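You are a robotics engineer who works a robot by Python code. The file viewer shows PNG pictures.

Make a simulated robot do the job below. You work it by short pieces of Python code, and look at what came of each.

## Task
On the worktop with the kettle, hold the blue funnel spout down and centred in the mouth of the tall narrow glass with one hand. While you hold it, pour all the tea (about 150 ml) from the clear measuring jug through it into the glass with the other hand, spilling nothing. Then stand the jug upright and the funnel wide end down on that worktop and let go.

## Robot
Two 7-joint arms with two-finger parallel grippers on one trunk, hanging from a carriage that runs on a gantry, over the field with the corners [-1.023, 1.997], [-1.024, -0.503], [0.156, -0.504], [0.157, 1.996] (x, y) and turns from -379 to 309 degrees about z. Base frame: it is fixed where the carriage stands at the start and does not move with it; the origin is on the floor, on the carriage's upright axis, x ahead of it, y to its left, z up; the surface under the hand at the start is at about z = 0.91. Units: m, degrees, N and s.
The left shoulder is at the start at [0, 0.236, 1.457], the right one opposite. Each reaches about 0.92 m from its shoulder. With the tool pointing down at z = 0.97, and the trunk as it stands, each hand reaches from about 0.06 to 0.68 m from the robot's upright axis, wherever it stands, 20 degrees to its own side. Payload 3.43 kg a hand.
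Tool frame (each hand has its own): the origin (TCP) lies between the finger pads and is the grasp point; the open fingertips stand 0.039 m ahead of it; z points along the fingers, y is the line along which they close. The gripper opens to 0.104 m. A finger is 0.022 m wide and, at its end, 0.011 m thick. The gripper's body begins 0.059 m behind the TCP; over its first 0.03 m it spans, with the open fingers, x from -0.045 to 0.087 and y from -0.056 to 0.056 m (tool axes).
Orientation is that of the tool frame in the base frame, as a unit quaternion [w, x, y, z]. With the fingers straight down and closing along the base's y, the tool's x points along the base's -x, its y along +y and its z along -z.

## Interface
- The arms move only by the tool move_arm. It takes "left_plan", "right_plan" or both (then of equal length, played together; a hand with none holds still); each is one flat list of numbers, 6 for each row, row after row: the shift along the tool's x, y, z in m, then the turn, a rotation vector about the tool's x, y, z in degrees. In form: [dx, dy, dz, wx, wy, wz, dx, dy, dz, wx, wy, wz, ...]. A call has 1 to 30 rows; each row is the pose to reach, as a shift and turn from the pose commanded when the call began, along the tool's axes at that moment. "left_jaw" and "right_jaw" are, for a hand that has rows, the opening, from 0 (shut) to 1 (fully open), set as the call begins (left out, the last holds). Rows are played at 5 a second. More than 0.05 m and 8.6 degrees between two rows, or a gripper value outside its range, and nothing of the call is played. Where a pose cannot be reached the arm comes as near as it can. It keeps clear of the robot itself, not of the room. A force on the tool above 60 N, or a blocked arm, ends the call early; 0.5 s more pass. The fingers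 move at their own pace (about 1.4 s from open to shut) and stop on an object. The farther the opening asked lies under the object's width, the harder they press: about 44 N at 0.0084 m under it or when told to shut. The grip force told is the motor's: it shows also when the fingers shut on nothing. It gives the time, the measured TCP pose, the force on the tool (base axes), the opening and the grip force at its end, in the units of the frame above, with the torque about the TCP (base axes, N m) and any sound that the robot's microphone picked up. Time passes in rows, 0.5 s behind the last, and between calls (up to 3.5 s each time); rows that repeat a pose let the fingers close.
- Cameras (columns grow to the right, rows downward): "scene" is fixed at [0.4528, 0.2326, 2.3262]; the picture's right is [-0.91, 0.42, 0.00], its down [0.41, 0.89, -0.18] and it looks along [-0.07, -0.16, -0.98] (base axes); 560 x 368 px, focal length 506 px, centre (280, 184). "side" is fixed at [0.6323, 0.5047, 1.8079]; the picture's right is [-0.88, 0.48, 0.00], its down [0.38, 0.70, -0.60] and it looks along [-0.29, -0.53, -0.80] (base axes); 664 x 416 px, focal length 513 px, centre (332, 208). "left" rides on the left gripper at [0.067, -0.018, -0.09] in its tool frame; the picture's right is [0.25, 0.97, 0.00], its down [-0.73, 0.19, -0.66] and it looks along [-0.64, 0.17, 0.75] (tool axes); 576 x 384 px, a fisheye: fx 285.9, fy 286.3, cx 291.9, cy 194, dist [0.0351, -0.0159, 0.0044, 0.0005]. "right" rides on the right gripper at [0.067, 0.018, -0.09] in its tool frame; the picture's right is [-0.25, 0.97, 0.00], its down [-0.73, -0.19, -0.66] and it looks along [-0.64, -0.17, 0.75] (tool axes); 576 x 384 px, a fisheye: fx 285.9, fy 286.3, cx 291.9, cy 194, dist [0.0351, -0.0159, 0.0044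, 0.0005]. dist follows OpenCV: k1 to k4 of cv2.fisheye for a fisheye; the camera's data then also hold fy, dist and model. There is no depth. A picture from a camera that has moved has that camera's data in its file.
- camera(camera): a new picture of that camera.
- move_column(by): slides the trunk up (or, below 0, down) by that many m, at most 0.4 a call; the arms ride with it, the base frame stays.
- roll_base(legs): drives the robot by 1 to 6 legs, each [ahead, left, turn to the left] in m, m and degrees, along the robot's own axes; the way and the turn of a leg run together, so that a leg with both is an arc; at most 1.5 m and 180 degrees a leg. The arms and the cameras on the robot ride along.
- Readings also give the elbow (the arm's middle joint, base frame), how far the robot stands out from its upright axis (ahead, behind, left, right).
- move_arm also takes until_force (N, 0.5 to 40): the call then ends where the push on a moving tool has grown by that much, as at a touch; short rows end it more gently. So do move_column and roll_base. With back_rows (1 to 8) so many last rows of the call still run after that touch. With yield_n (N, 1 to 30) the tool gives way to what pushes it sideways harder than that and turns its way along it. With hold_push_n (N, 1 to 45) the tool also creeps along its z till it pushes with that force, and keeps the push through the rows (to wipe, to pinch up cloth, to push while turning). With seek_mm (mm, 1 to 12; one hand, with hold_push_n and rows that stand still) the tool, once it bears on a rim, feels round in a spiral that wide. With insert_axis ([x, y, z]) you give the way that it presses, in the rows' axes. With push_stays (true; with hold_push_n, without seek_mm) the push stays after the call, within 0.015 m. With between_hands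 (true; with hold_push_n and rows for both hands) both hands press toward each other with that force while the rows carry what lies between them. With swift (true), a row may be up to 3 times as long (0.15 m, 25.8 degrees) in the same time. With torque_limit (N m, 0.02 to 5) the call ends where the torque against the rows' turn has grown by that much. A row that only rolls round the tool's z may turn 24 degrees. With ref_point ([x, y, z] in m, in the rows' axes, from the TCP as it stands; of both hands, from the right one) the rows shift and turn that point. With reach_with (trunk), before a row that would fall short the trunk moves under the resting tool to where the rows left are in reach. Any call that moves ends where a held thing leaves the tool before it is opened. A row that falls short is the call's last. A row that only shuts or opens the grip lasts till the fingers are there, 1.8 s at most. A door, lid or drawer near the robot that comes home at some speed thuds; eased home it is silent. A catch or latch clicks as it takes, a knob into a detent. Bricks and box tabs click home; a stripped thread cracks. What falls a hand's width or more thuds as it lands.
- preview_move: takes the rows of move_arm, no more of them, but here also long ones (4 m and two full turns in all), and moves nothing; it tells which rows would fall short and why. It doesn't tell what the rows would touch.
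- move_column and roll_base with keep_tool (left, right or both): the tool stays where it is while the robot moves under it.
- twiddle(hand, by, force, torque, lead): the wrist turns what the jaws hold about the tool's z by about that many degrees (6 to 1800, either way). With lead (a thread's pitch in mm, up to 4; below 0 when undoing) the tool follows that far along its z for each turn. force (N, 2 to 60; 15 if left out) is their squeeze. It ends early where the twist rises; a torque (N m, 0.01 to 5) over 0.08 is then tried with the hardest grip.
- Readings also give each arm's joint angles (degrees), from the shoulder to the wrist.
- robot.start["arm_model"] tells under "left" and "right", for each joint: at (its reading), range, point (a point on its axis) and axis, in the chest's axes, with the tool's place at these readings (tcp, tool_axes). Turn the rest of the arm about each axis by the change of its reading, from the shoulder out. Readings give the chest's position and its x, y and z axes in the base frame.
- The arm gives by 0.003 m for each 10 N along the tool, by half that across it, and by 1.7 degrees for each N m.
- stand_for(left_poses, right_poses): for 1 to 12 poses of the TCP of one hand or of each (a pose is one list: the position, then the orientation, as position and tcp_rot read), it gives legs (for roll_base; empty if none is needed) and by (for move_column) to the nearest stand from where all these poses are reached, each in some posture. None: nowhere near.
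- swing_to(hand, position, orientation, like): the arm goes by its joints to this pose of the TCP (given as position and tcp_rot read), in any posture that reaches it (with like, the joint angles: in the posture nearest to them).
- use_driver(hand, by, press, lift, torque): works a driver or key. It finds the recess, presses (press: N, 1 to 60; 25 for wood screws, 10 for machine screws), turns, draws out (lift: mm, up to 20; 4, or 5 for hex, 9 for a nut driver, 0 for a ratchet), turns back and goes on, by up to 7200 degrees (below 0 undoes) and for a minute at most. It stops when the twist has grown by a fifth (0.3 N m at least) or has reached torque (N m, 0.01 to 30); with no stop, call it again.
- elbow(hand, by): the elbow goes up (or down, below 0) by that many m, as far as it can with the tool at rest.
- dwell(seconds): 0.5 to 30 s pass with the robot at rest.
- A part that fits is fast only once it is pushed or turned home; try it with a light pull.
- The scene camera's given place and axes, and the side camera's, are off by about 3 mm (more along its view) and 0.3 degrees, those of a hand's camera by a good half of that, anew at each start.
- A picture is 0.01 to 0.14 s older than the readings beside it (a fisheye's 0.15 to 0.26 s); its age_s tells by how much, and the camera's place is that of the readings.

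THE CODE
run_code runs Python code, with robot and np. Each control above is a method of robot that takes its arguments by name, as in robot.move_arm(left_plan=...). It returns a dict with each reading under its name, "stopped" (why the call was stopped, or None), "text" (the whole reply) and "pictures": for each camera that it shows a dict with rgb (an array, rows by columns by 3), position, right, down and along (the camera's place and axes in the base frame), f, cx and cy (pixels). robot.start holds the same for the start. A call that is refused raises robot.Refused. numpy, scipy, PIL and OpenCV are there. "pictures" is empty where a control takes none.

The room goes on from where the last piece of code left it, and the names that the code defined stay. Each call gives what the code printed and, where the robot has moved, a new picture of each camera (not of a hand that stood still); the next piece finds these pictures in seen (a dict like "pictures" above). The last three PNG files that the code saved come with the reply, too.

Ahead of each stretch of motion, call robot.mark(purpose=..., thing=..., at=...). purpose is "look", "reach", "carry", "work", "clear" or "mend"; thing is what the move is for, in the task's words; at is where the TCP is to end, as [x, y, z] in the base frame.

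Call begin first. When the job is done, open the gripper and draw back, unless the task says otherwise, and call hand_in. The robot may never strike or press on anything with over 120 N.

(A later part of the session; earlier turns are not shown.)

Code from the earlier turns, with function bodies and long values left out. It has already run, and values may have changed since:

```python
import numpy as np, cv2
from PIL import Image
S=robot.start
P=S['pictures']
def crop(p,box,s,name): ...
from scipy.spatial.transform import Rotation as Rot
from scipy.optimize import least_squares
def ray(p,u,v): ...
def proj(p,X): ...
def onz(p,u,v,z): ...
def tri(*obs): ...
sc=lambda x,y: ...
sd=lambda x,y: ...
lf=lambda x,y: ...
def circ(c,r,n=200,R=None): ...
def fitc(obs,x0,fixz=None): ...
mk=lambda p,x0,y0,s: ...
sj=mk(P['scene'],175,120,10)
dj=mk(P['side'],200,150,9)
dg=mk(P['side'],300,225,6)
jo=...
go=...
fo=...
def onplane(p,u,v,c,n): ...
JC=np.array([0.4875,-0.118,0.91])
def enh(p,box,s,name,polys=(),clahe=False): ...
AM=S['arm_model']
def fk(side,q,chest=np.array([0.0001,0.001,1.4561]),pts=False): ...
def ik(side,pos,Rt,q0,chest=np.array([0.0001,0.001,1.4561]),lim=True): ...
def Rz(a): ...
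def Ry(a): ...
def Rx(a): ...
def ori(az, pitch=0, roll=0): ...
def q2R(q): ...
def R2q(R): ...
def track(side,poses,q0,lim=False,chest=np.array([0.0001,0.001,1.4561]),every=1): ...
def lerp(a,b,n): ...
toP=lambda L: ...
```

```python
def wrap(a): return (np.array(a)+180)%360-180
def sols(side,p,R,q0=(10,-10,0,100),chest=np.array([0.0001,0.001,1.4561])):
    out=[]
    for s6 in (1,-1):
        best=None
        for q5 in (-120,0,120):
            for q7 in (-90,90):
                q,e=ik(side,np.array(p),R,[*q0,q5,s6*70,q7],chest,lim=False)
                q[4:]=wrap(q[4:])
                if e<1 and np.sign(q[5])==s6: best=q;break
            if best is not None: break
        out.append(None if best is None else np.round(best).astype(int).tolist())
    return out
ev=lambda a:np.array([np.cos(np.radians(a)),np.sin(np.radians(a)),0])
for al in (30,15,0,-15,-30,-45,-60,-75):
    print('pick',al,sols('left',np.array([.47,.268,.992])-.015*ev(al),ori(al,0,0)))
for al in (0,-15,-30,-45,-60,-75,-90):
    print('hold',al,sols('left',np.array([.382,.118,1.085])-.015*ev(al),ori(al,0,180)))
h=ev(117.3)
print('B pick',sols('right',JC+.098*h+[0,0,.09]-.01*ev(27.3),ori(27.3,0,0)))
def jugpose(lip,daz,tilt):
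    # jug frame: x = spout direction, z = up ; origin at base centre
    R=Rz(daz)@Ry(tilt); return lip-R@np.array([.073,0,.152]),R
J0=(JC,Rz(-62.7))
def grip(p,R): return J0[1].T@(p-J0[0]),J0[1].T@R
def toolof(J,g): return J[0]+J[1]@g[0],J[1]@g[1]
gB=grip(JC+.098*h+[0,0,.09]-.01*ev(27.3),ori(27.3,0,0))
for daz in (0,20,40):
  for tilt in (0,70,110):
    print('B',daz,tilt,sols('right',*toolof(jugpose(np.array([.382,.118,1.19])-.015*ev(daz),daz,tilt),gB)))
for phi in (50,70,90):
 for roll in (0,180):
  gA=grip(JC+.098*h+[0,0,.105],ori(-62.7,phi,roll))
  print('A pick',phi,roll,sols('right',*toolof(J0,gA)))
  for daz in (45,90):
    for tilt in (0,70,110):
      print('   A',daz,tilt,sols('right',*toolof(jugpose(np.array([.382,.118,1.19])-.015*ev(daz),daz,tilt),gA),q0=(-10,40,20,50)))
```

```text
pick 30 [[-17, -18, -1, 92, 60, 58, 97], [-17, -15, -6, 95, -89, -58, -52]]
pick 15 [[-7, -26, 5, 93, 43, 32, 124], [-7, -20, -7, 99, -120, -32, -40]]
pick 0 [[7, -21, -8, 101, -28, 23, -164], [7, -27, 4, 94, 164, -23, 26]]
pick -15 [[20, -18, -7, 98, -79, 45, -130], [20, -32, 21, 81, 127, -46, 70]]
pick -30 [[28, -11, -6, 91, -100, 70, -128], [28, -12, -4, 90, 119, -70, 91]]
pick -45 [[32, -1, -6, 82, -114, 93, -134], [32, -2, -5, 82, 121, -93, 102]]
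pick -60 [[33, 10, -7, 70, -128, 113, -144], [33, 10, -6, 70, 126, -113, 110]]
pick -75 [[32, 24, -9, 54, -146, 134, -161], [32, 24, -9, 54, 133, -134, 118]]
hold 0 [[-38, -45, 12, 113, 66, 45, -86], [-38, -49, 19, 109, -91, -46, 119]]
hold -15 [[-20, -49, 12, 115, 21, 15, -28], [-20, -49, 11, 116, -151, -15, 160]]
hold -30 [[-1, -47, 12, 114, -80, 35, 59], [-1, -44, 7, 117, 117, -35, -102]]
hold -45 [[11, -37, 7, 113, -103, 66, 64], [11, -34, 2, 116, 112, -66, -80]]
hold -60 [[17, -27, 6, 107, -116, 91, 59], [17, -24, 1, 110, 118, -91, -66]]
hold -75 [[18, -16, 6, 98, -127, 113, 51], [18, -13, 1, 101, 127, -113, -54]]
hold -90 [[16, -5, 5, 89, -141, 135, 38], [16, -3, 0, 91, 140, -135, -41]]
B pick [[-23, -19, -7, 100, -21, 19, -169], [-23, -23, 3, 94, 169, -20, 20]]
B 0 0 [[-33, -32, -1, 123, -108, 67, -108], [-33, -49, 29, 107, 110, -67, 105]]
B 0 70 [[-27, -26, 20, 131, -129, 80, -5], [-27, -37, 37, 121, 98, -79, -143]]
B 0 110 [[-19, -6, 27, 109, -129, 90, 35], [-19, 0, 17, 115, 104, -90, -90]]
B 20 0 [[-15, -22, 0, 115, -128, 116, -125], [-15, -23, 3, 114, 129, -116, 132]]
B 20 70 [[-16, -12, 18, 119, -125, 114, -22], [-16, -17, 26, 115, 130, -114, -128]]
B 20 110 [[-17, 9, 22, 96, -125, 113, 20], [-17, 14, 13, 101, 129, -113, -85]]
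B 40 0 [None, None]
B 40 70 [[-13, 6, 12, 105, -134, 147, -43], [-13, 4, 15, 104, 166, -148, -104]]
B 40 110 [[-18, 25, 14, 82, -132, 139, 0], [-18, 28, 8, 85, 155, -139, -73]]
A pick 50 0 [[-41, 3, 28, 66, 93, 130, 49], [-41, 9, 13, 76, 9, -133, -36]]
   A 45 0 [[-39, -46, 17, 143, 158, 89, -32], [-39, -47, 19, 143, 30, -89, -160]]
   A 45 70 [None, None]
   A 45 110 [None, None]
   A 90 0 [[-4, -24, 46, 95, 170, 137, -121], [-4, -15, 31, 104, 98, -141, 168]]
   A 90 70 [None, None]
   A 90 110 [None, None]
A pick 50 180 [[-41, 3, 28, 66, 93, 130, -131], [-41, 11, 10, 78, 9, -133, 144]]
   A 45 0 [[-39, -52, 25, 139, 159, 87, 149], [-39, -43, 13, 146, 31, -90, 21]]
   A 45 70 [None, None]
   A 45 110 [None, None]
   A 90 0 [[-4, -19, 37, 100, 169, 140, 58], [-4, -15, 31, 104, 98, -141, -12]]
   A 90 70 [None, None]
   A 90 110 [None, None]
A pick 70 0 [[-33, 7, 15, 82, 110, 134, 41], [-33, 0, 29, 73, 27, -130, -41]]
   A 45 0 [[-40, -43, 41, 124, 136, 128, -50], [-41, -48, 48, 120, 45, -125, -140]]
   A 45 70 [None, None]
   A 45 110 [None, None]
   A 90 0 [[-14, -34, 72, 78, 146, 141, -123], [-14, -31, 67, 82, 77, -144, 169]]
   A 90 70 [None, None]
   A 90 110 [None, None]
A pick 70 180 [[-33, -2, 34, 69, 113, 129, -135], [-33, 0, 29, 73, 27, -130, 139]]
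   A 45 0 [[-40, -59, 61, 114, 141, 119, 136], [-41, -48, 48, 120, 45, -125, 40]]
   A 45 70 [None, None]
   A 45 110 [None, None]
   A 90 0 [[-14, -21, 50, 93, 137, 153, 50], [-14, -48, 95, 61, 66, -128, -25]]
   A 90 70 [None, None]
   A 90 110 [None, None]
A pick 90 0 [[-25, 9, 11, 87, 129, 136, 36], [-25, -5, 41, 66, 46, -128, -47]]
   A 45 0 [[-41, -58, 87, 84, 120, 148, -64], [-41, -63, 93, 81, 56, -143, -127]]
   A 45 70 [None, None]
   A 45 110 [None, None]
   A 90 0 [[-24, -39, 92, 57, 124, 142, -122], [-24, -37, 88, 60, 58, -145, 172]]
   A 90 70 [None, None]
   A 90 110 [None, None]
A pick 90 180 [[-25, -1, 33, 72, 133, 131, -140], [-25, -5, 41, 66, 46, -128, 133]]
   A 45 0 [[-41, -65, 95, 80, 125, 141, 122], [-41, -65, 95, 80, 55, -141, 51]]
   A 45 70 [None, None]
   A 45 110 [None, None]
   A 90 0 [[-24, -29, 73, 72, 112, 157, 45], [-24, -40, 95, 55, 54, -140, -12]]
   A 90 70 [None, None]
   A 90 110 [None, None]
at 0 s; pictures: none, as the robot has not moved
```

```python
CMD={s:(np.array(S[s+'_position']),q2R(S[s+'_tcp_rot'])) for s in('left','right')}
LAST=dict(S)
def rows(side,poses):
    p0,R0=CMD[side]; out=[]
    for p,R in poses:
        out+=list(R0.T@(np.array(p)-p0))+list(np.degrees(Rot.from_matrix(R0.T@R).as_rotvec()))
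    return [float(v) for v in out]
def steps(side,poses):
    pp=[CMD[side]]+list(poses)
    return (np.round([np.linalg.norm(b[0]-a[0]) for a,b in zip(pp,pp[1:])],3),np.round([np.degrees(Rot.from_matrix(a[1].T@b[1]).magnitude()) for a,b in zip(pp,pp[1:])],1))
def ikpos(side,pos,qw,q0,chest=np.array([0.0001,0.001,1.4561])):
    def f(x): return np.r_[(fk(side,np.r_[x,qw],chest)[0]-pos)*1000,(x-q0[:4])*.01]
    return np.r_[least_squares(f,q0[:4]).x,qw]
FC=np.array([.470,.2685,.91])
AL=-30
pre=(FC+[0,0,.083]-.075*ev(AL),ori(AL,0,0))
qs=np.array(AM['left']['at'])
qe,e=ik('left',*pre,[28,-12,-4,90,119,-70,91]); print(qe,e)
def bez(pts,t):
    pts=[np.array(p,float) for p in pts]
    while len(pts)>1: pts=[a+(b-a)*t for a,b in zip(pts,pts[1:])]
    return pts[0]
N=29;path=[];q=qs.copy()
def ease(u,a=.12):
    v=1/(1-a)
    return v*u*u/(2*a) if u<a else (1-v*(1-u)**2/(2*a) if u>1-a else v*(u-a/2))
for i in range(N):
    t=ease((i+1)/N,.08)
    p=bez([CMD['left'][0],[.375,.32,1.04],[.37,.335,1.03],pre[0]],t)
    q=ikpos('left',p,qs[4:]+(qe[4:]-qs[4:])*t,q)
    pp,R,pts=fk('left',q,pts=True); path.append((pp,R))
    if i%3==0 or i==N-1: print(i,np.round(q),pp,R[:,2],R[:,0],pts[5])
path[-1]=pre
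print(steps('left',path))
r=robot.preview_move(left_plan=rows('left',path)); print(r)
```

```text
[ 38.8142 -16.7249  -4.0494  94.1366 120.0667 -82.6377  95.9665] 0.0009708370529944176
0 [  7.  -3.   9. 102. 128. 135. 120.] [0.4132 0.2959 1.0005] [ 0.018   0.0247 -0.9995] [-0.9993  0.0328 -0.0172] [0.4093 0.2906 1.2149]
3 [  1. -15.   9. 112. 127. 114. 117.] [0.4028 0.3028 1.0107] [ 0.2329  0.2681 -0.9348] [-0.9182  0.3773 -0.1206] [0.3528 0.2453 1.2113]
6 [ -3. -25.   8. 119. 126.  89. 115.] [0.3934 0.3098 1.0191] [ 0.4633  0.418  -0.7814] [-0.7152  0.697  -0.0511] [0.294  0.2201 1.1867]
9 [ -4. -34.   5. 123. 126.  64. 112.] [0.3867 0.3154 1.024 ] [ 0.6598  0.4466 -0.6043] [-0.4707  0.8725  0.1309] [0.2452 0.2196 1.1536]
12 [ -0. -39.   3. 123. 125.  39. 109.] [0.3827 0.3195 1.0256] [ 0.8097  0.3914 -0.4373] [-0.2517  0.9047  0.3437] [0.209  0.2355 1.1195]
15 [  7. -40.   1. 120. 124.  15. 107.] [0.3815 0.3216 1.0243] [ 0.9124  0.2889 -0.29  ] [-0.0913  0.8341  0.5439] [0.1858 0.2596 1.0865]
18 [ 16. -39.  -1. 116. 123. -10. 104.] [0.3832 0.3216 1.02  ] [ 0.9744  0.1544 -0.1632] [0.0101 0.6955 0.7184] [0.1742 0.2885 1.0551]
21 [ 26. -34.  -2. 110. 122. -35. 101.] [0.3877 0.3191 1.0132] [ 0.9979 -0.0172 -0.0617] [0.0619 0.5034 0.8618] [0.1737 0.3228 1.0264]
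24 [ 34. -27.  -2. 102. 121. -59.  99.] [0.3952 0.3138 1.0039] [ 0.9708 -0.2398  0.0005] [0.0641 0.2616 0.963 ] [0.187  0.3652 1.0038]
27 [ 39. -19.  -2.  94. 120. -81.  96.] [0.4042 0.3067 0.9939] [ 0.8778 -0.4791  0.0023] [0.0087 0.0208 0.9997] [0.2159 0.4094 0.9934]
28 [ 39. -18.  -2.  93. 120. -83.  96.] [0.405 0.306 0.993] [ 0.866  -0.5    -0.0004] [0.0009 0.0007 1.    ] [0.2193 0.4132 0.9931]
(array([0.001, 0.004, 0.006, 0.006, 0.005, 0.005, 0.004, 0.004, 0.003,
       0.003, 0.002, 0.002, 0.002, 0.001, 0.001, 0.001, 0.001, 0.002,
       0.002, 0.002, 0.003, 0.003, 0.004, 0.004, 0.005, 0.005, 0.006,
       0.004, 0.001]), array([ 2.7,  6.9, 10.1, 10. ,  9.6,  9.3,  9. ,  8.7,  8.3,  8. ,  7.6,
        7.3,  6.9,  6.7,  6.4,  6.2,  6.1,  6. ,  5.9,  6. ,  6. ,  6.2,
        6.4,  6.7,  7. ,  7.4,  7.7,  5.4,  1.9]))
{'stopped': None, 'text': 'left hand would fall short: row 26 (row 26: joint 5 at its end (1 is at the shoulder); short by 0.006 m and 318.0 degrees; another posture of the arm reaches the last pose; with reach_with the robot looks for a place from which the rows are in reach)', 'left hand would fall short': 'row 26 (row 26: joint 5 at its end (1 is at the shoulder); short by 0.006 m and 318.0 degrees; another posture of the arm reaches the last pose; with reach_with the robot looks for a place from which the rows are in reach)', 'pictures': {}}
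at 0 s; pictures: scene, side
```

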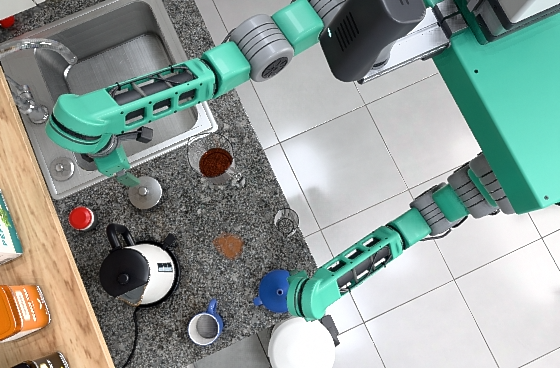

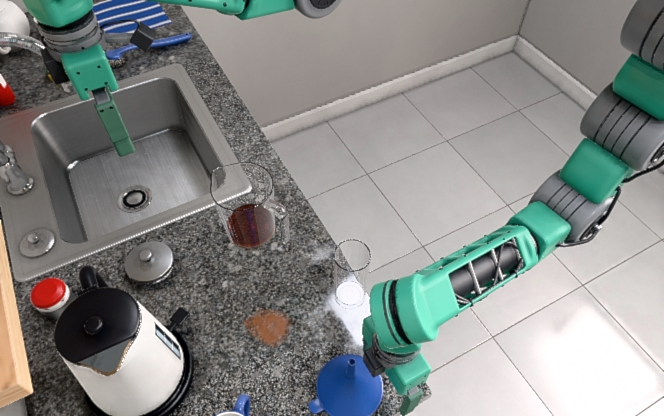

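```python
GC=np.array([.3824,.118,.91]); GH=.156; GR=.031
def boxpts(x,y,z,n=(5,5,4)):
    return np.array(np.meshgrid(np.linspace(*x,n[0]),np.linspace(*y,n[1]),np.linspace(*z,n[2]))).reshape(3,-1).T
def handpts(gap):
    g=gap/2
    return np.vstack([boxpts((-.011,.011),(g,g+.012),(0.01,.039),(3,2,4)),boxpts((-.011,.011),(-g-.012,-g),(0.01,.039),(3,2,4)),
      boxpts((-.013,.013),(g,g+.022),(-.059,.01),(3,2,6)),boxpts((-.013,.013),(-g-.022,-g),(-.059,.01),(3,2,6)),
      boxpts((-.045,.09),(-.06,.06),(-.13,-.059),(10,9,6)),boxpts((-.06,.06),(-.06,.06),(-.25,-.13),(7,7,6))])
def dcyl(X,c,r,h):
    a=np.hypot(*(X[:,:2]-c[:2]).T)-r; b=np.maximum(X[:,2]-c[2]-h,c[2]-X[:,2])
    return np.min(np.where((a>0)&(b>0),np.hypot(a,b),np.maximum(a,b)))
funpts=np.vstack([circ(np.array([0,0,z]),r,24) for z,r in [(0,.058),(.02,.044),(.04,.029),(.055,.018),(.068,.009),(.09,.008),(.11,.007),(.134,.006)]])
def dfun(X,c=None):
    c=FC if c is None else c
    return min(dcyl(X,c,r,z) for z,r in [(.006,.058),(.02,.05),(.03,.04),(.04,.033),(.055,.025),(.068,.014),(.134,.009)])
def dtab(X):
    a=np.maximum(.35-X[:,0],X[:,1]-.345); b=X[:,2]-.91
    return np.min(np.where((a>0)&(b>0),np.hypot(a,b),np.maximum(a,b)))
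def W(pose,pts): return pose[0]+pts@pose[1].T
def resample(dense,maxd=.03,maxa=7.8,nmin=1,a=.1):
    s=np.r_[0,np.cumsum([max(np.linalg.norm(y[0]-x[0])/maxd,np.degrees(Rot.from_matrix(x[1].T@y[1]).magnitude())/maxa)+1e-9 for x,y in zip(dense,dense[1:])])]
    N=max(nmin,int(np.ceil(s[-1]/(1-a)))); out=[]
    for i in range(N):
        u=ease((i+1)/N,a)*s[-1]; k=min(np.searchsorted(s,u)-1,len(dense)-2); f=min((u-s[k])/(s[k+1]-s[k]),1)
        x,y=dense[k],dense[k+1]
        out.append((x[0]+(y[0]-x[0])*f,x[1]@Rot.from_rotvec(Rot.from_matrix(x[1].T@y[1]).as_rotvec()*f).as_matrix()))
    return out
def densepath(pb,ob,n=120): return [(bez(pb,t),ori(*bez(ob,t))) for t in np.linspace(0,1,n)]
AL=10
pre=(FC+[0,0,.083]-.085*ev(AL),ori(AL,0,0))
qe,e=ik('left',*pre,[-7,-26,5,93,43,32,124]); print(qe,e)
q=qs.copy(); dense=[CMD['left']]
for t in np.linspace(0,1,41)[1:]:
    p=bez([CMD['left'][0],[.37,.32,1.05],[.35,.28,1.03],pre[0]],t)
    q=ikpos('left',p,qs[4:]+(qe[4:]-qs[4:])*t,q); dense.append(fk('left',q))
dense[-1]=pre
path=resample(dense,maxa=8.2,a=.06); print(len(path),steps('left',path))
for i,ps in enumerate(path):
    X=W(ps,handpts(.104 if i<5 else .05))
    if i%2==0: print(i,ps[0],ps[1][:,2],np.round([dfun(X),dcyl(X,GC,GR,GH),dtab(X)],3))
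q=track('left',path,qs,lim=True,every=4)
print(robot.preview_move(left_plan=rows('left',path[-30:]))['text'])
```

```text
[ -6.6552 -36.8345   2.448  101.847   29.7684  32.1678 137.1634] 0.0038997325863229684
24 (array([0.003, 0.007, 0.007, 0.007, 0.006, 0.005, 0.004, 0.004, 0.003,
       0.003, 0.003, 0.003, 0.003, 0.003, 0.003, 0.004, 0.004, 0.005,
       0.006, 0.007, 0.008, 0.009, 0.009, 0.003]), array([2.7, 7.4, 7.9, 7.9, 7.9, 7.9, 7.9, 7.9, 7.9, 7.9, 7.9, 7.9, 7.9,
       7.9, 7.9, 7.9, 7.9, 7.9, 7.9, 7.9, 7.9, 7.9, 7.4, 2.7]))
0 [0.4124 0.2962 1.0014] [ 0.0139  0.0384 -0.9992] [0.017 0.072 0.05 ]
2 [0.4028 0.3004 1.0114] [ 0.0953  0.2586 -0.9613] [0.029 0.065 0.046]
4 [0.3937 0.3027 1.0195] [ 0.1832  0.4567 -0.8706] [0.034 0.048 0.044]
6 [0.3859 0.3029 1.0251] [ 0.28    0.609  -0.7421] [0.051 0.017 0.061]
8 [0.3795 0.3014 1.0284] [ 0.3875  0.7076 -0.5909] [0.06  0.01  0.064]
10 [0.3744 0.2986 1.0297] [ 0.5024  0.7496 -0.4309] [0.064 0.023 0.068]
12 [0.3706 0.2945 1.0293] [ 0.6179  0.7366 -0.275 ] [0.058 0.022 0.067]
14 [0.3682 0.2891 1.0271] [ 0.7261  0.674  -0.1358] [0.048 0.024 0.06 ]
16 [0.3676 0.2822 1.0227] [ 0.8197  0.5721 -0.0266] [0.042 0.038 0.057]
18 [0.3695 0.2739 1.0159] [0.8944 0.4454 0.0394] [0.041 0.04  0.056]
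20 [0.375  0.2645 1.0064] [0.9487 0.3119 0.0522] [0.043 0.043 0.054]
22 [0.3843 0.2553 0.9951] [0.9812 0.1926 0.0135] [0.034 0.048 0.043]
0 [0.412 0.296 1.001] [  7  -3   8 103 127 136 120] 0.0
4 [0.394 0.303 1.02 ] [ -5 -13   8 112 111 119 123] 0.0
8 [0.38  0.301 1.028] [-16 -21   4 115  96 103 125] 0.0
12 [0.371 0.294 1.029] [-23 -27   0 114  80  86 128] 0.0
16 [0.368 0.282 1.023] [-22 -31  -5 110  63  68 131] 0.0
20 [0.375 0.264 1.006] [-13 -32  -7 107  43  46 135] 0.0
23 [0.386 0.254 0.993] [ -7 -32  -7 107  30  32 137] 0.0
every row is in reach
at 0 s; pictures: scene, side
```

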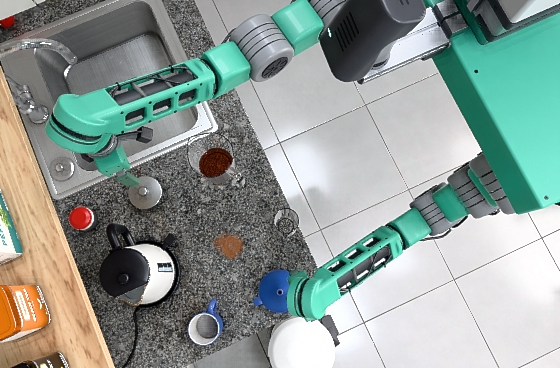

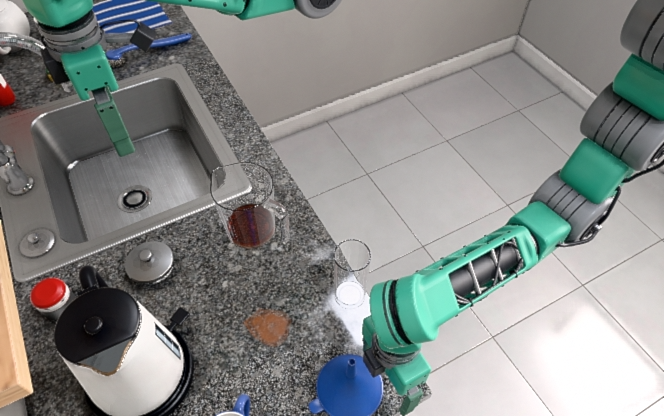

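```python
q=qs.copy(); dense=[CMD['left']]
for t in np.linspace(0,1,41)[1:]:
    p=bez([CMD['left'][0],[.39,.41,1.04],[.35,.33,1.04],pre[0]],t)
    q=ikpos('left',p,qs[4:]+(qe[4:]-qs[4:])*t,q); dense.append(fk('left',q))
dense[-1]=pre
path=resample(dense,maxa=8.2,a=.06); print(len(path),steps('left',path))
for i,ps in enumerate(path):
    X=W(ps,handpts(.104 if i<5 else .05))
    if i%2==0: print(i,ps[0],ps[1][:,2],np.round([dfun(X),dcyl(X,GC,GR,GH),dtab(X)],3))
print(robot.preview_move(left_plan=rows('left',path))['text'])
pathL1=path
gr=(FC+[0,0,.083]-.012*ev(AL),ori(AL,0,0))
qg=track('left',[gr],qe,lim=True)
hv=(GC+[0,0,.23]-.012*ev(-75),ori(-75,0,180))
qh,e=ik('left',*hv,[18,-16,6,98,-127,113,51]);print(qh)
FP=(funpts+FC-gr[0])@gr[1]
q=qg.copy(); dense=[gr]
for t in np.linspace(0,1,41)[1:]:
    p=bez([gr[0],gr[0]+[0,0,.15],[.44,.30,1.2],[.39,.16,1.2],hv[0]],t)
    u=ease(max(0,(t-.05)/.95),.15)
    q=ikpos('left',p,qg[4:]+(qh[4:]-qg[4:])*u,q); dense.append(fk('left',q))
path=resample(dense,maxa=8.2,a=.06); print(len(path))
for i,ps in enumerate(path):
    X=W(ps,np.vstack([handpts(.016),FP]))
    if i%2==0: print(i,ps[0],ps[1][:,2],ps[1][:,0],np.round([dcyl(X,GC,GR,GH),dtab(X)],3))
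q=track('left',path,qg,lim=True,every=4)
```

```text
24 (array([0.005, 0.013, 0.013, 0.011, 0.009, 0.007, 0.006, 0.004, 0.004,
       0.003, 0.003, 0.003, 0.004, 0.005, 0.006, 0.007, 0.008, 0.009,
       0.01 , 0.012, 0.013, 0.014, 0.014, 0.005]), array([2.8, 7.4, 7.9, 7.9, 7.9, 7.9, 7.9, 7.9, 7.9, 7.9, 7.9, 7.9, 7.9,
       7.9, 7.9, 7.9, 7.9, 7.9, 7.9, 7.9, 7.9, 7.9, 7.4, 2.8]))
0 [0.4131 0.2999 1.0012] [ 0.0131  0.0418 -0.999 ] [0.016 0.076 0.049]
2 [0.4067 0.3234 1.0101] [ 0.0814  0.2821 -0.9559] [0.021 0.088 0.044]
4 [0.3997 0.34   1.0177] [ 0.1457  0.5004 -0.8535] [0.032 0.078 0.041]
6 [0.393  0.3494 1.0232] [ 0.2189  0.6688 -0.7105] [0.046 0.045 0.059]
8 [0.3869 0.3527 1.0269] [ 0.3092  0.7782 -0.5466] [0.056 0.014 0.066]
10 [0.3815 0.351  1.0288] [ 0.4165  0.8262 -0.3794] [0.06  0.025 0.07 ]
12 [0.377 0.345 1.029] [ 0.5351  0.8146 -0.2237] [0.062 0.03  0.06 ]
14 [0.3736 0.3351 1.0274] [ 0.6557  0.7493 -0.0925] [0.069 0.034 0.053]
16 [0.3719 0.321  1.0237] [0.7685 0.6398 0.0029] [0.058 0.048 0.053]
18 [0.3724 0.3028 1.0174] [0.8646 0.4996 0.0539] [0.041 0.06  0.055]
20 [0.3764 0.2809 1.0078] [0.937  0.3449 0.0561] [0.036 0.055 0.054]
22 [0.3844 0.2578 0.9955] [0.9801 0.1981 0.0136] [0.033 0.049 0.043]
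every row is in reach
0 [0.458 0.266 0.993] [ -2 -26   3  94  27  25 142] 0.0
[  17.1358  -18.5067    9.4592  105.1637 -126.5977  112.5184   59.2975]
26
0 [0.4581 0.2665 1.0025] [0.9847 0.1738 0.0152] [-0.0155  0.0005  0.9999] [0.042 0.009]
2 [0.4564 0.268  1.0591] [0.9759 0.176  0.1292] [-0.117  -0.0783  0.99  ] [0.043 0.06 ]
4 [0.4533 0.2686 1.0935] [0.9502 0.1593 0.2677] [-0.2023 -0.3381  0.9191] [0.041 0.072]
6 [0.4496 0.2674 1.1171] [0.9146 0.1157 0.3874] [-0.256  -0.5759  0.7764] [0.039 0.068]
8 [0.4447 0.2638 1.137 ] [0.8705 0.0439 0.4903] [-0.2837 -0.7692  0.5726] [0.032 0.067]
10 [0.4388 0.2574 1.1532] [ 0.8207 -0.0561  0.5686] [-0.2859 -0.9019  0.3237] [0.019 0.07 ]
12 [0.4319 0.2478 1.1657] [ 0.7674 -0.1818  0.6148] [-0.2671 -0.9624  0.0488] [0.017 0.078]
14 [0.4241 0.2348 1.1744] [ 0.7109 -0.3281  0.6221] [-0.2342 -0.9445 -0.2305] [0.025 0.089]
16 [0.4156 0.2185 1.1791] [ 0.6495 -0.4861  0.5847] [-0.1931 -0.8492 -0.4915] [0.032 0.084]
18 [0.4069 0.1998 1.1797] [ 0.5796 -0.6437  0.4998] [-0.1471 -0.6858 -0.7127] [0.035 0.087]
20 [0.3982 0.1795 1.1761] [ 0.4969 -0.7856  0.3686] [-0.0957 -0.4718 -0.8765] [0.039 0.107]
22 [0.3902 0.1593 1.1681] [ 0.3987 -0.8956  0.1973] [-0.0356 -0.2301 -0.9725] [0.044 0.137]
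24 [0.3811 0.1347 1.1479] [ 0.276  -0.9611  0.0115] [ 0.0093 -0.0093 -0.9999] [0.031 0.146]
0 [0.458 0.266 1.003] [ -2 -27   4  95  27  25 142] 0.0
4 [0.453 0.269 1.094] [ -1 -29   5 102  11  34 133] 0.0
8 [0.445 0.264 1.137] [  4 -27   3 101 -14  48 120] 0.0
12 [0.432 0.248 1.166] [ 11 -24   3 100 -40  63 106] 0.0
16 [0.416 0.219 1.179] [ 17 -22   3 102 -68  79  91] 0.0
20 [0.398 0.18  1.176] [ 21 -20   4 106 -97  95  76] 0.0
24 [0.381 0.135 1.148] [  18  -17    6  108 -126  112   60] 0.0
25 [0.379 0.13  1.14 ] [  17  -16    5  107 -127  113   60] 0.0
at 0 s; pictures: scene, side
```

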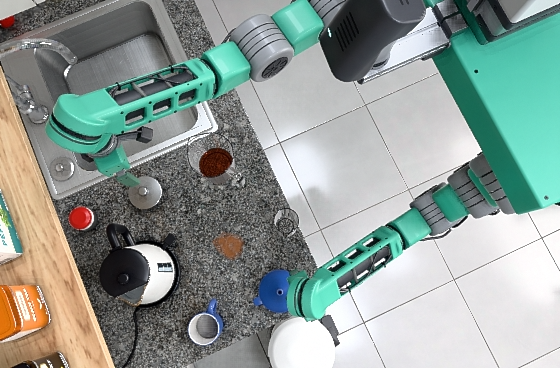

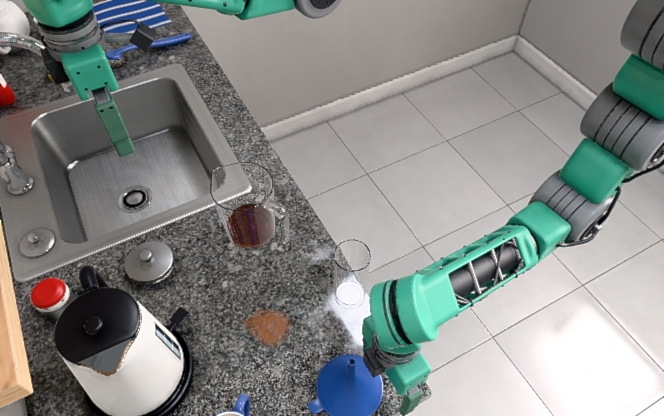

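```python
def jpath(side,start,end,q0,q1,pb,f5=lambda t:t,f6=lambda t:t,f7=lambda t:t,n=41):
    q=np.array(q0,float); dense=[start]
    for t in np.linspace(0,1,n)[1:]:
        p=bez([start[0],*pb,end[0]],t)
        q=ikpos(side,p,np.array(q0[4:])+(np.array(q1[4:])-np.array(q0[4:]))*np.array([f5(t),f6(t),f7(t)]),q); dense.append(fk(side,q))
    dense[-1]=end; return dense
dense=jpath('left',CMD['left'],pre,qs,qe,[[.385,.37,1.04],[.35,.33,1.04]],f5=lambda t:t**1.5,f6=lambda t:1-(1-t)**2.2)
path=resample(dense,maxa=8.2,a=.06); print(len(path),steps('left',path))
for i,ps in enumerate(path):
    X=W(ps,handpts(.104 if i<5 else .05))
    if i%2==0: print(i,ps[0],ps[1][:,2],np.round([dfun(X),dcyl(X,GC,GR,GH),dtab(X)],3))
print(robot.preview_move(left_plan=rows('left',path))['text'])
q=track('left',path,qs,lim=True,every=4)
pathL1=path
print(np.round(np.array(rows('left',path)).reshape(-1,6)[-4:],3))
```

```text
24 (array([0.003, 0.007, 0.007, 0.007, 0.007, 0.006, 0.006, 0.005, 0.004,
       0.004, 0.003, 0.003, 0.003, 0.003, 0.004, 0.005, 0.006, 0.008,
       0.009, 0.011, 0.012, 0.014, 0.015, 0.006]), array([2.7, 7.4, 7.9, 7.9, 7.9, 7.9, 7.9, 7.9, 7.9, 7.9, 7.9, 7.9, 7.9,
       7.9, 7.9, 7.9, 7.9, 7.9, 7.9, 7.9, 7.9, 7.9, 7.4, 2.7]))
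0 [0.4132 0.2974 1.0007] [ 0.0213  0.0308 -0.9993] [0.017 0.074 0.049]
2 [0.4081 0.309  1.0072] [ 0.1449  0.2095 -0.967 ] [0.023 0.076 0.044]
4 [0.4022 0.3194 1.0137] [ 0.2682  0.3747 -0.8875] [0.027 0.067 0.039]
6 [0.396  0.3275 1.0193] [ 0.3862  0.5034 -0.7729] [0.047 0.046 0.055]
8 [0.3899 0.3328 1.0239] [ 0.4986  0.5868 -0.6381] [0.059 0.046 0.06 ]
10 [0.3839 0.335  1.0272] [ 0.6045  0.6222 -0.4974] [0.071 0.066 0.064]
12 [0.3783 0.3337 1.029 ] [ 0.7014  0.6129 -0.3638] [0.072 0.07  0.069]
14 [0.3739 0.3281 1.0286] [ 0.7858  0.5663 -0.2486] [0.064 0.062 0.07 ]
16 [0.3712 0.3177 1.0256] [ 0.8557  0.4927 -0.1581] [0.052 0.071 0.069]
18 [0.3713 0.3023 1.0193] [ 0.911  0.402 -0.092] [0.041 0.068 0.068]
20 [0.3754 0.282  1.0093] [ 0.9528  0.3006 -0.0429] [0.038 0.059 0.063]
22 [0.3842 0.2583 0.9958] [ 0.981   0.1938 -0.0038] [0.033 0.05  0.045]
every row is in reach
0 [0.413 0.297 1.001] [  8  -3   8 103 128 135 120] 0.0
4 [0.402 0.319 1.014] [  0 -15   6 115 123 109 122] 0.0
8 [0.39  0.333 1.024] [ -6 -24   2 120 114  83 125] 0.0
12 [0.378 0.334 1.029] [ -9 -32  -2 121  99  61 127] 0.0
16 [0.371 0.318 1.026] [ -8 -35  -6 119  78  43 131] 0.0
20 [0.375 0.282 1.009] [ -6 -34  -9 114  49  33 135] 0.0
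23 [0.386 0.254 0.993] [ -7 -30 -10 109  30  32 137] 0.0
[[   0.039   -0.013   -0.01  -110.393    1.388  110.33 ]
 [   0.035   -0.025   -0.003 -115.473    5.263  115.695]
 [   0.03    -0.037    0.004 -120.427    9.157  120.356]
 [   0.028   -0.041    0.007 -122.174   10.687  122.153]]
at 0 s; pictures: scene, side
```

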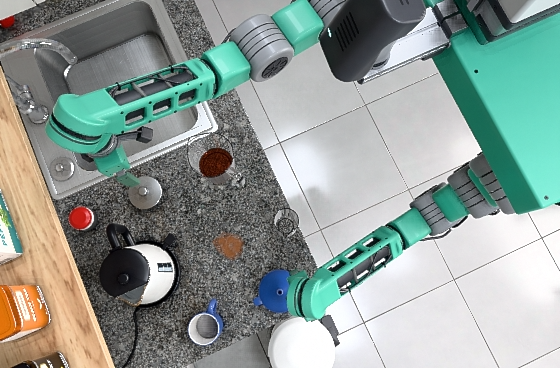

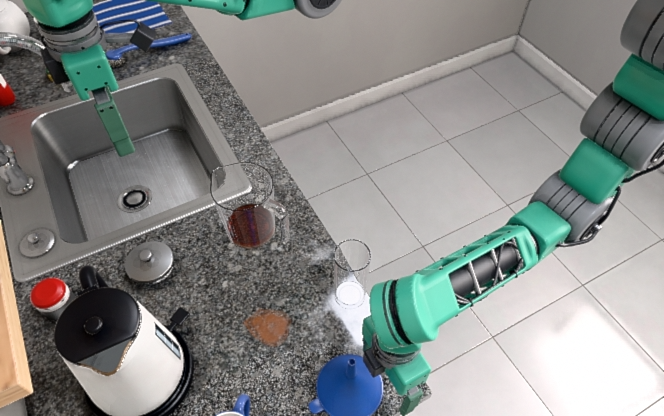

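```python
def show(r,sides=('left','right')):
    print('stopped',r['stopped'],'t',r['time_s'])
    for s in sides:
        if s+'_position' not in r: continue
        p=np.array(r[s+'_position']);R=q2R(r[s+'_tcp_rot'])
        print(s,p,'err',np.round((p-CMD[s][0])*1000,1),np.round(np.degrees(Rot.from_matrix(CMD[s][1].T@R).as_rotvec()),2),'F',r[s+'_contact_force'],'T',r[s+'_wrist_torque'],'gap',r[s+'_finger_gap'],r[s+'_finger_force'],r[s+'_joint angles'])
    print({k:v for k,v in r.items() if k in('chest position',) or 'sound' in k or 'short' in k})
def go(side,poses,jaw=None,**kw):
    global LAST
    a={side+'_plan':rows(side,poses)}
    if jaw is not None: a[side+'_jaw']=jaw
    r=robot.move_arm(**a,**kw); LAST=r
    if r['stopped'] is None: CMD[side]=(np.array(poses[-1][0]),poses[-1][1])
    else:
        CMD[side]=(np.array(r[side+'_position']),q2R(r[side+'_tcp_rot'])); print(r['text'])
    show(r,(side,)); return r
robot.mark(purpose='reach',thing='blue funnel',at=[float(v) for v in gr[0]])
r=go('left',pathL1,jaw=.48)
print(r['text'])
```

```text
stopped None t 5.3
left [0.386  0.2545 0.9945] err [-0.3  0.8  1.5] [-0.18  0.1   0.24] F [0.2, 0.3, 0.8] T [0.0, -0.04, 0.0] gap 0.05 0.0 [-5.8, -31.1, -8.9, 107.8, 28.4, 31.3, 138.4]
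{'chest position': [0.0001, 0.001, 1.4561]}
time_s: 5.3
left_position: [0.386, 0.2545, 0.9945]
left_tcp_rot: [-0.062, 0.704, 0.059, 0.705]
left_contact_force: [0.2, 0.3, 0.8]
left_wrist_torque: [0.0, -0.04, 0.0]
left_finger_gap: 0.05
left_finger_force: 0.0
left_joint angles: [-5.8, -31.1, -8.9, 107.8, 28.4, 31.3, 138.4]
left_elbow: [-0.1566, 0.2521, 1.1715]
right_position: [0.6465, -0.1279, 1.3169]
right_tcp_rot: [-0.001, 0.0, 1.0, 0.0]
right_contact_force: [0.3, 0.0, -0.4]
right_wrist_torque: [0.02, 0.03, 0.01]
right_finger_gap: 0.1041
right_finger_force: 0.1
right_joint angles: [-9.5, 59.6, 22.8, 35.2, 107.3, 162.3, 116.8]
right_elbow: [0.2986, -0.1856, 1.3904]
left joints allow a turn about the tool's z of: [310.0, -30.0]
trunk travel left (down, up): [-0.55, 0.09]
robot x, y, heading: [0.0026, -0.0006, -0.0]
stands out: [0.708, 0.228, 0.314, 0.318]
chest position: [0.0001, 0.001, 1.4561]
chest axes: [[1.0, 0.0, 0.0], [0.0, 1.0, 0.0], [0.0, 0.0, 1.0]]
at 5 s; pictures: scene, left, side
```

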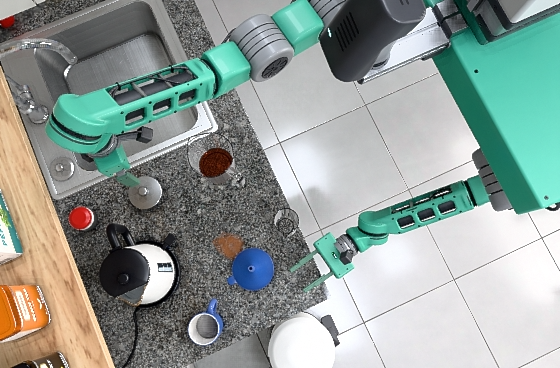

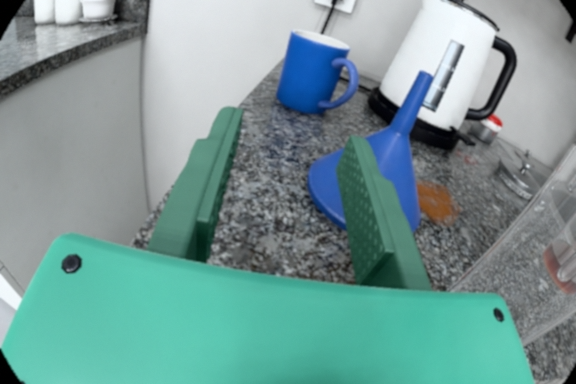

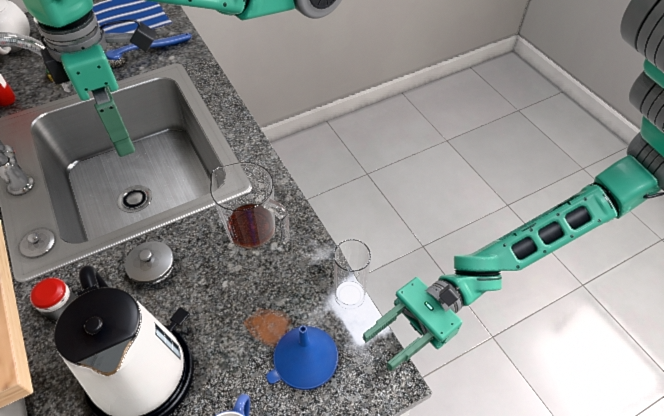

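```python
Q=seen
for k in('scene','side'):
    d=np.abs(Q[k]['rgb'].astype(int)-P[k]['rgb'].astype(int)).max(2).astype(np.uint8)
    if k=='side': Image.fromarray(np.clip(d.astype(int)*3,0,255).astype(np.uint8)).save('c.png')
a=cv2.resize(Q['scene']['rgb'][230:310,210:290],None,fx=8,fy=8,interpolation=cv2.INTER_CUBIC)
b=cv2.resize(Q['side']['rgb'][315:395,262:342],None,fx=8,fy=8,interpolation=cv2.INTER_CUBIC)
Image.fromarray(np.hstack([a,b])).save('a.png')
enh(Q['left'],(290,50,470,250),5,'b.png')
```

```text
at 5 s; pictures: c.png, a.png, b.png
```

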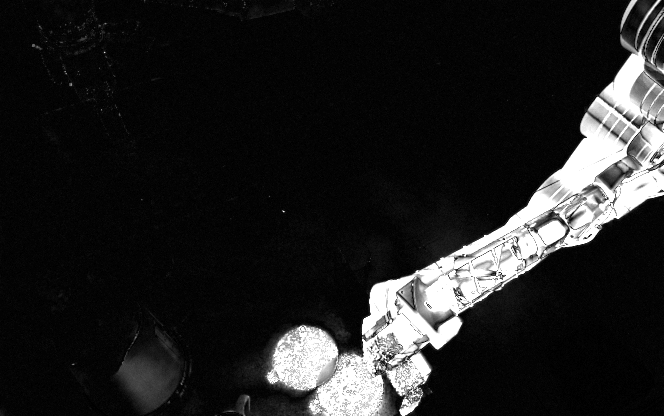

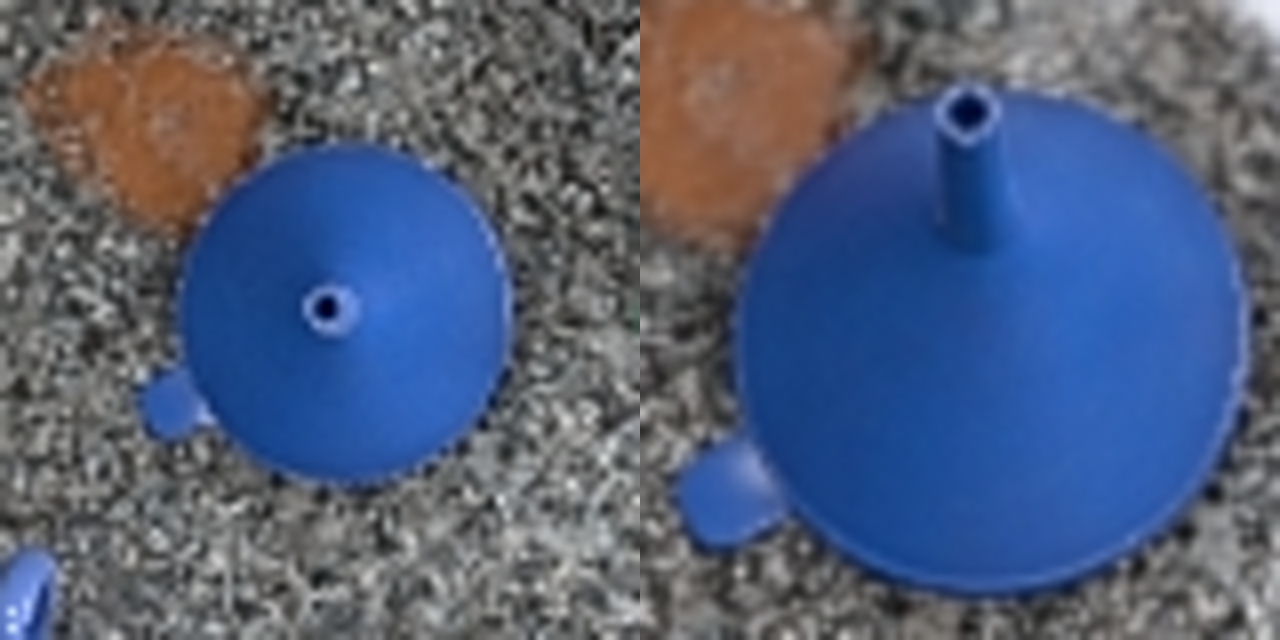

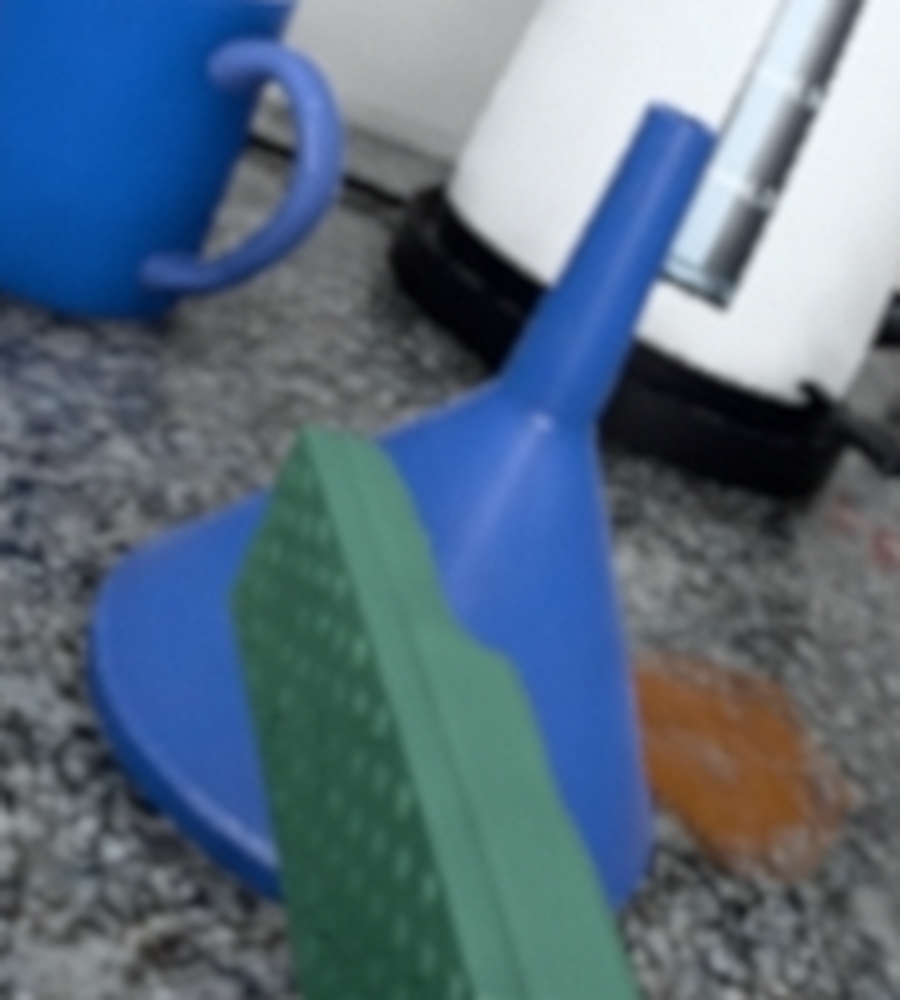

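```python
s1=mk(Q['scene'],210,230,8); d1=lambda x,y:mk(Q['side'],262,315,8)(x-640,y); l1=mk(Q['left'],290,50,5)
print('tip 2',tri(s1(329,308),d1(968,110)))
print('tip 3',tri(s1(329,308),d1(968,110),l1(683,120)))
print('tip scene+left',tri(s1(329,308),l1(683,120)),'side+left',tri(d1(968,110),l1(683,120)))
fo=[s1(*q) for q in [(181,315),(228,195),(346,143),(465,195),(513,315),(465,435),(346,487),(228,435)]]+[d1(*q) for q in [(735,340),(805,170),(1180,170),(1250,335),(1180,510),(990,597),(810,520)]]+[l1(*q) for q in [(90,670),(130,775),(200,845),(270,897)]]
print(fitc(fo,[.52,.18,.912,.058]))
c=tri(s1(329,308),d1(968,110),l1(683,120))[0][:2]
for q in [(652,103),(714,133),(500,378),(597,425),(380,440),(120,565),(625,620),(652,830)]:
    o,d=ray(*l1(*q)); t=((c-o[:2])@d[:2])/(d[:2]@d[:2]); X=o+t*d
    print(q,X,round(np.linalg.norm(X[:2]-c),4))
print('tab',tri(s1(170,407),d1(722,495)))
```

```text
tip 2 (array([0.5122, 0.1875, 1.0442]), [0.0005499865442741544, 0.000549986544274269])
tip 3 (array([0.511 , 0.1834, 1.0323]), [0.004085464565094406, 0.0012483714993381644, 0.003228772247683698])
tip scene+left (array([0.5121, 0.1834, 1.0317]), [0.0035855175036518046, 0.0035855175036517187]) side+left (array([0.5094, 0.1815, 1.0316]), [0.0010054512796627052, 0.0010054512796626525])
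(array([0.5119, 0.1849, 0.9111, 0.0578]), array([ 0.7, -0.5, -1.8, -3. , -1.5,  1.3,  3.4,  2.6, -0.7,  2.4,  1.8,
        0.9, -1. , -1.9, -3.3, -3.6,  0.2,  1.2,  2.9]))
(652, 103) [0.5116 0.1853 1.0322] 0.0021
(714, 133) [0.5081 0.1756 1.0323] 0.0082
(500, 378) [0.5126 0.1886 0.9807] 0.0055
(597, 425) [0.5066 0.1721 0.9814] 0.0121
(380, 440) [0.5155 0.2021 0.9615] 0.0193
(120, 565) [0.5155 0.2364 0.9214] 0.0533
(625, 620) [0.4967 0.1546 0.9546] 0.0321
(652, 830) [0.4808 0.1361 0.9265] 0.0561
tab (array([0.5802, 0.1912, 0.9246]), [0.0009479734302391546, 0.0009479734302390029])
at 5 s; pictures: none, as the robot has not moved
```

```python
FC=np.array([.510,.182,.91])
funpts=np.vstack([circ(np.array([0,0,z]),r,24) for z,r in [(0,.058),(.008,.057),(.02,.048),(.04,.033),(.055,.021),(.071,.009),(.09,.008),(.11,.006),(.122,.005)]])
AL=-35
qn=np.array(LAST['left_joint angles'])
print(fk('left',qn)[0])
for back,z in[(.11,1.0),(.09,1.0)]:
    pre=(np.array([*(FC-back*ev(AL))[:2],z]),ori(AL,0,0))
    qe,e=ik('left',*pre,[25,-20,-8,100,119,-75,95]); print(np.round(qe),e)
    for t in np.linspace(0,1,11):
        ps=fk('left',qn+(qe-qn)*t); X=W(ps,handpts(.05))
        print('  ',ps[0],ps[1][:,2],ps[1][:,0],np.round([dfun(X),dcyl(X,GC,GR,GH),dtab(X)],3))
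gr=(FC+[0,0,.083]-.012*ev(AL),ori(AL,0,0))
X=W(gr,handpts(.05));print(dcyl(X,GC,GR,GH)); print(track('left',[gr],qe,lim=True))
```

```text
[0.3863 0.2558 0.993 ]
[ 28. -16.  -7.  98. 119. -76.  94.] 0.00025040598690239627
   [0.3863 0.2558 0.993 ] [0.9853 0.1707 0.0021] [-0.0011 -0.0058  1.    ] [0.066 0.05  0.039]
   [0.395  0.2649 0.9621] [ 0.976   0.1665 -0.1405] [0.1423 0.0007 0.9898] [0.042 0.05  0.017]
   [0.4009 0.268  0.936 ] [ 0.9565  0.129  -0.2615] [0.2617 0.0159 0.965 ] [0.03  0.054 0.004]
   [0.4055 0.266  0.9166] [ 0.9337  0.0616 -0.3526] [0.3513 0.0308 0.9357] [ 0.021  0.056 -0.018]
   [0.4097 0.26   0.9052] [ 0.9128 -0.0291 -0.4075] [0.4084 0.0401 0.9119] [ 0.017  0.055 -0.033]
   [0.414  0.2521 0.9025] [ 0.8964 -0.1341 -0.4225] [0.4312 0.0423 0.9013] [ 0.014  0.054 -0.037]
   [0.4183 0.2443 0.9088] [ 0.8847 -0.2434 -0.3976] [0.4185 0.0387 0.9074] [ 0.005  0.052 -0.032]
   [0.4221 0.2386 0.9231] [ 0.8754 -0.348  -0.3357] [0.3689 0.0319 0.9289] [ 0.007  0.047 -0.018]
   [0.4243 0.2363 0.9444] [ 0.8644 -0.4404 -0.2428] [0.2816 0.0237 0.9593] [ 0.015  0.045 -0.003]
   [0.4239 0.2384 0.9708] [ 0.847  -0.516  -0.1276] [0.1573 0.014  0.9875] [0.031 0.048 0.018]
   [0.4199 0.2451 1.    ] [ 0.8192 -0.5736 -0.    ] [ 0. -0.  1.] [0.056 0.054 0.033]
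[ 25. -15.  -7.  97. 119. -72.  92.] 0.0003090572407026052
   [0.3863 0.2558 0.993 ] [0.9853 0.1707 0.0021] [-0.0011 -0.0058  1.    ] [0.066 0.05  0.039]
   [0.396  0.2633 0.963 ] [ 0.977   0.1648 -0.1353] [ 0.1373 -0.0007  0.9905] [0.041 0.048 0.017]
   [0.4033 0.2652 0.9376] [ 0.9593  0.1269 -0.2522] [0.2528 0.0118 0.9674] [0.027 0.05  0.006]
   [0.4094 0.262  0.9186] [ 0.9382  0.0602 -0.3408] [0.34   0.0238 0.9401] [ 0.016  0.051 -0.015]
   [0.4152 0.2551 0.9072] [ 0.9182 -0.029  -0.3949] [0.3957 0.0306 0.9178] [ 0.01   0.049 -0.03 ]
   [0.421  0.2464 0.9044] [ 0.9019 -0.1323 -0.4111] [0.4183 0.031  0.9078] [ 0.009  0.047 -0.035]
   [0.4269 0.2376 0.91  ] [ 0.8894 -0.2406 -0.3887] [0.4063 0.0265 0.9134] [ 0.001  0.046 -0.03 ]
   [0.4323 0.2307 0.9238] [ 0.8787 -0.3449 -0.33  ] [0.3584 0.02   0.9334] [-0.002  0.044 -0.017]
   [0.4363 0.2272 0.9445] [ 0.8663 -0.4379 -0.2404] [0.2737 0.0136 0.9617] [ 0.004  0.043 -0.002]
   [0.4379 0.228  0.9706] [ 0.8478 -0.5149 -0.1273] [0.1531 0.0077 0.9882] [0.02  0.044 0.013]
   [0.4363 0.2336 1.    ] [ 0.8192 -0.5736 -0.    ] [ 0. -0.  1.] [0.04  0.049 0.03 ]
0.03469134523763792
0 [0.5   0.189 0.993] [ 13  -6  -7  88 119 -58  85] 0.0
[ 13.0176  -6.3776  -7.4295  88.3627 119.0465 -58.2509  85.1863]
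at 5 s; pictures: none, as the robot has not moved
```

```python
pre=(np.array([*(FC-.10*ev(AL))[:2],1.0]),ori(AL,0,0))
for mid in [[.385,.275,1.05,10,8,0],[.385,.28,1.06,10,10,0],[.39,.28,1.075,8,6,0]]:
    p1=resample(densepath([CMD['left'][0],mid[:3]],[[10,0,0],mid[3:]],20),maxd=.015,nmin=4)
    qm=track('left',p1,qn,lim=True,every=9)
    qe,e=ik('left',*pre,[*qm[:4],119,-75,95]); print(np.round(qe),e)
    for t in np.linspace(0,1,6):
        ps=fk('left',qm+(qe-qm)*t); X=W(ps,handpts(.05))
        print('  ',ps[0],ps[1][:,2],ps[1][:,0],np.round([dfun(X),dcyl(X,GC,GR,GH),dtab(X)],3))
```

```text
0 [0.386 0.257 1.002] [ -6 -33  -8 111  33  28 135] 0.0
4 [0.385 0.275 1.05 ] [  0 -44   4 119  69  12 107] 0.0
[ 26. -20.   1.  93. 119. -74.  93.] 0.0017813342582164607
   [0.385 0.275 1.05 ] [ 0.9752  0.1719 -0.1391] [0.137  0.0242 0.9903] [0.093 0.067 0.105]
   [0.4032 0.2591 1.0111] [ 0.9734  0.0145 -0.2288] [0.2284 0.0259 0.9732] [0.063 0.054 0.071]
   [0.4169 0.2442 0.988 ] [ 0.9549 -0.1547 -0.2534] [0.2598 0.0221 0.9654] [0.039 0.048 0.046]
   [0.4262 0.2341 0.9805] [ 0.9236 -0.3182 -0.2137] [0.2305 0.0156 0.9729] [0.03  0.045 0.034]
   [0.4303 0.232  0.986 ] [ 0.8791 -0.4607 -0.1222] [0.1422 0.0088 0.9898] [0.034 0.044 0.032]
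   [0.4281 0.2394 1.    ] [ 0.8192 -0.5736 -0.    ] [ 0. -0.  1.] [0.047 0.051 0.03 ]
0 [0.386 0.257 1.002] [ -6 -33  -8 110  33  28 135] 0.0
5 [0.385 0.28  1.06 ] [  2 -54  21 112  83   9  94] 0.0
[ 26. -27.  16.  84. 120. -74.  91.] 0.0020117383843313357
   [0.385 0.28  1.06 ] [ 0.9699  0.171  -0.1736] [0.171  0.0301 0.9848] [0.097 0.072 0.118]
   [0.4044 0.2616 1.0288] [ 0.9778  0.0044 -0.2096] [0.2094 0.0246 0.9775] [0.069 0.058 0.087]
   [0.4187 0.2464 1.0083] [ 0.9653 -0.1621 -0.2048] [0.2105 0.0186 0.9774] [0.048 0.051 0.063]
   [0.4277 0.2368 0.998 ] [ 0.9341 -0.3185 -0.1614] [0.1746 0.013  0.9846] [0.038 0.048 0.049]
   [0.431  0.2342 0.9962] [ 0.885  -0.4571 -0.0885] [0.1034 0.0076 0.9946] [0.038 0.047 0.037]
   [0.4281 0.2394 1.    ] [ 0.8192 -0.5736 -0.    ] [ 0. -0.  1.] [0.047 0.051 0.03 ]
0 [0.387 0.256 1.001] [ -6 -32  -8 110  31  29 137] 0.0
6 [0.39  0.28  1.075] [  4 -44   4 121  52   5 126] 0.0
[ 26. -19.   0.  93. 119. -74.  93.] 0.0018407711800382202
   [0.39  0.28  1.075] [ 0.9849  0.1384 -0.1045] [0.1035 0.0145 0.9945] [0.095 0.073 0.127]
   [0.404  0.2683 1.0217] [ 0.9696  0.0061 -0.2445] [0.2443 0.0207 0.9695] [0.071 0.064 0.083]
   [0.4143 0.2526 0.9884] [ 0.9408 -0.1584 -0.2997] [0.3059 0.0158 0.9519] [0.044 0.056 0.049]
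   [0.4223 0.2391 0.9759] [ 0.9068 -0.3262 -0.2669] [0.2843 0.006  0.9587] [0.032 0.048 0.033]
   [0.4274 0.2335 0.9815] [ 0.8681 -0.4704 -0.1586] [0.1801 0.0007 0.9836] [0.035 0.044 0.031]
   [0.4281 0.2394 1.    ] [ 0.8192 -0.5736 -0.    ] [ 0. -0.  1.] [0.047 0.051 0.03 ]
at 5 s; pictures: none, as the robot has not moved
```

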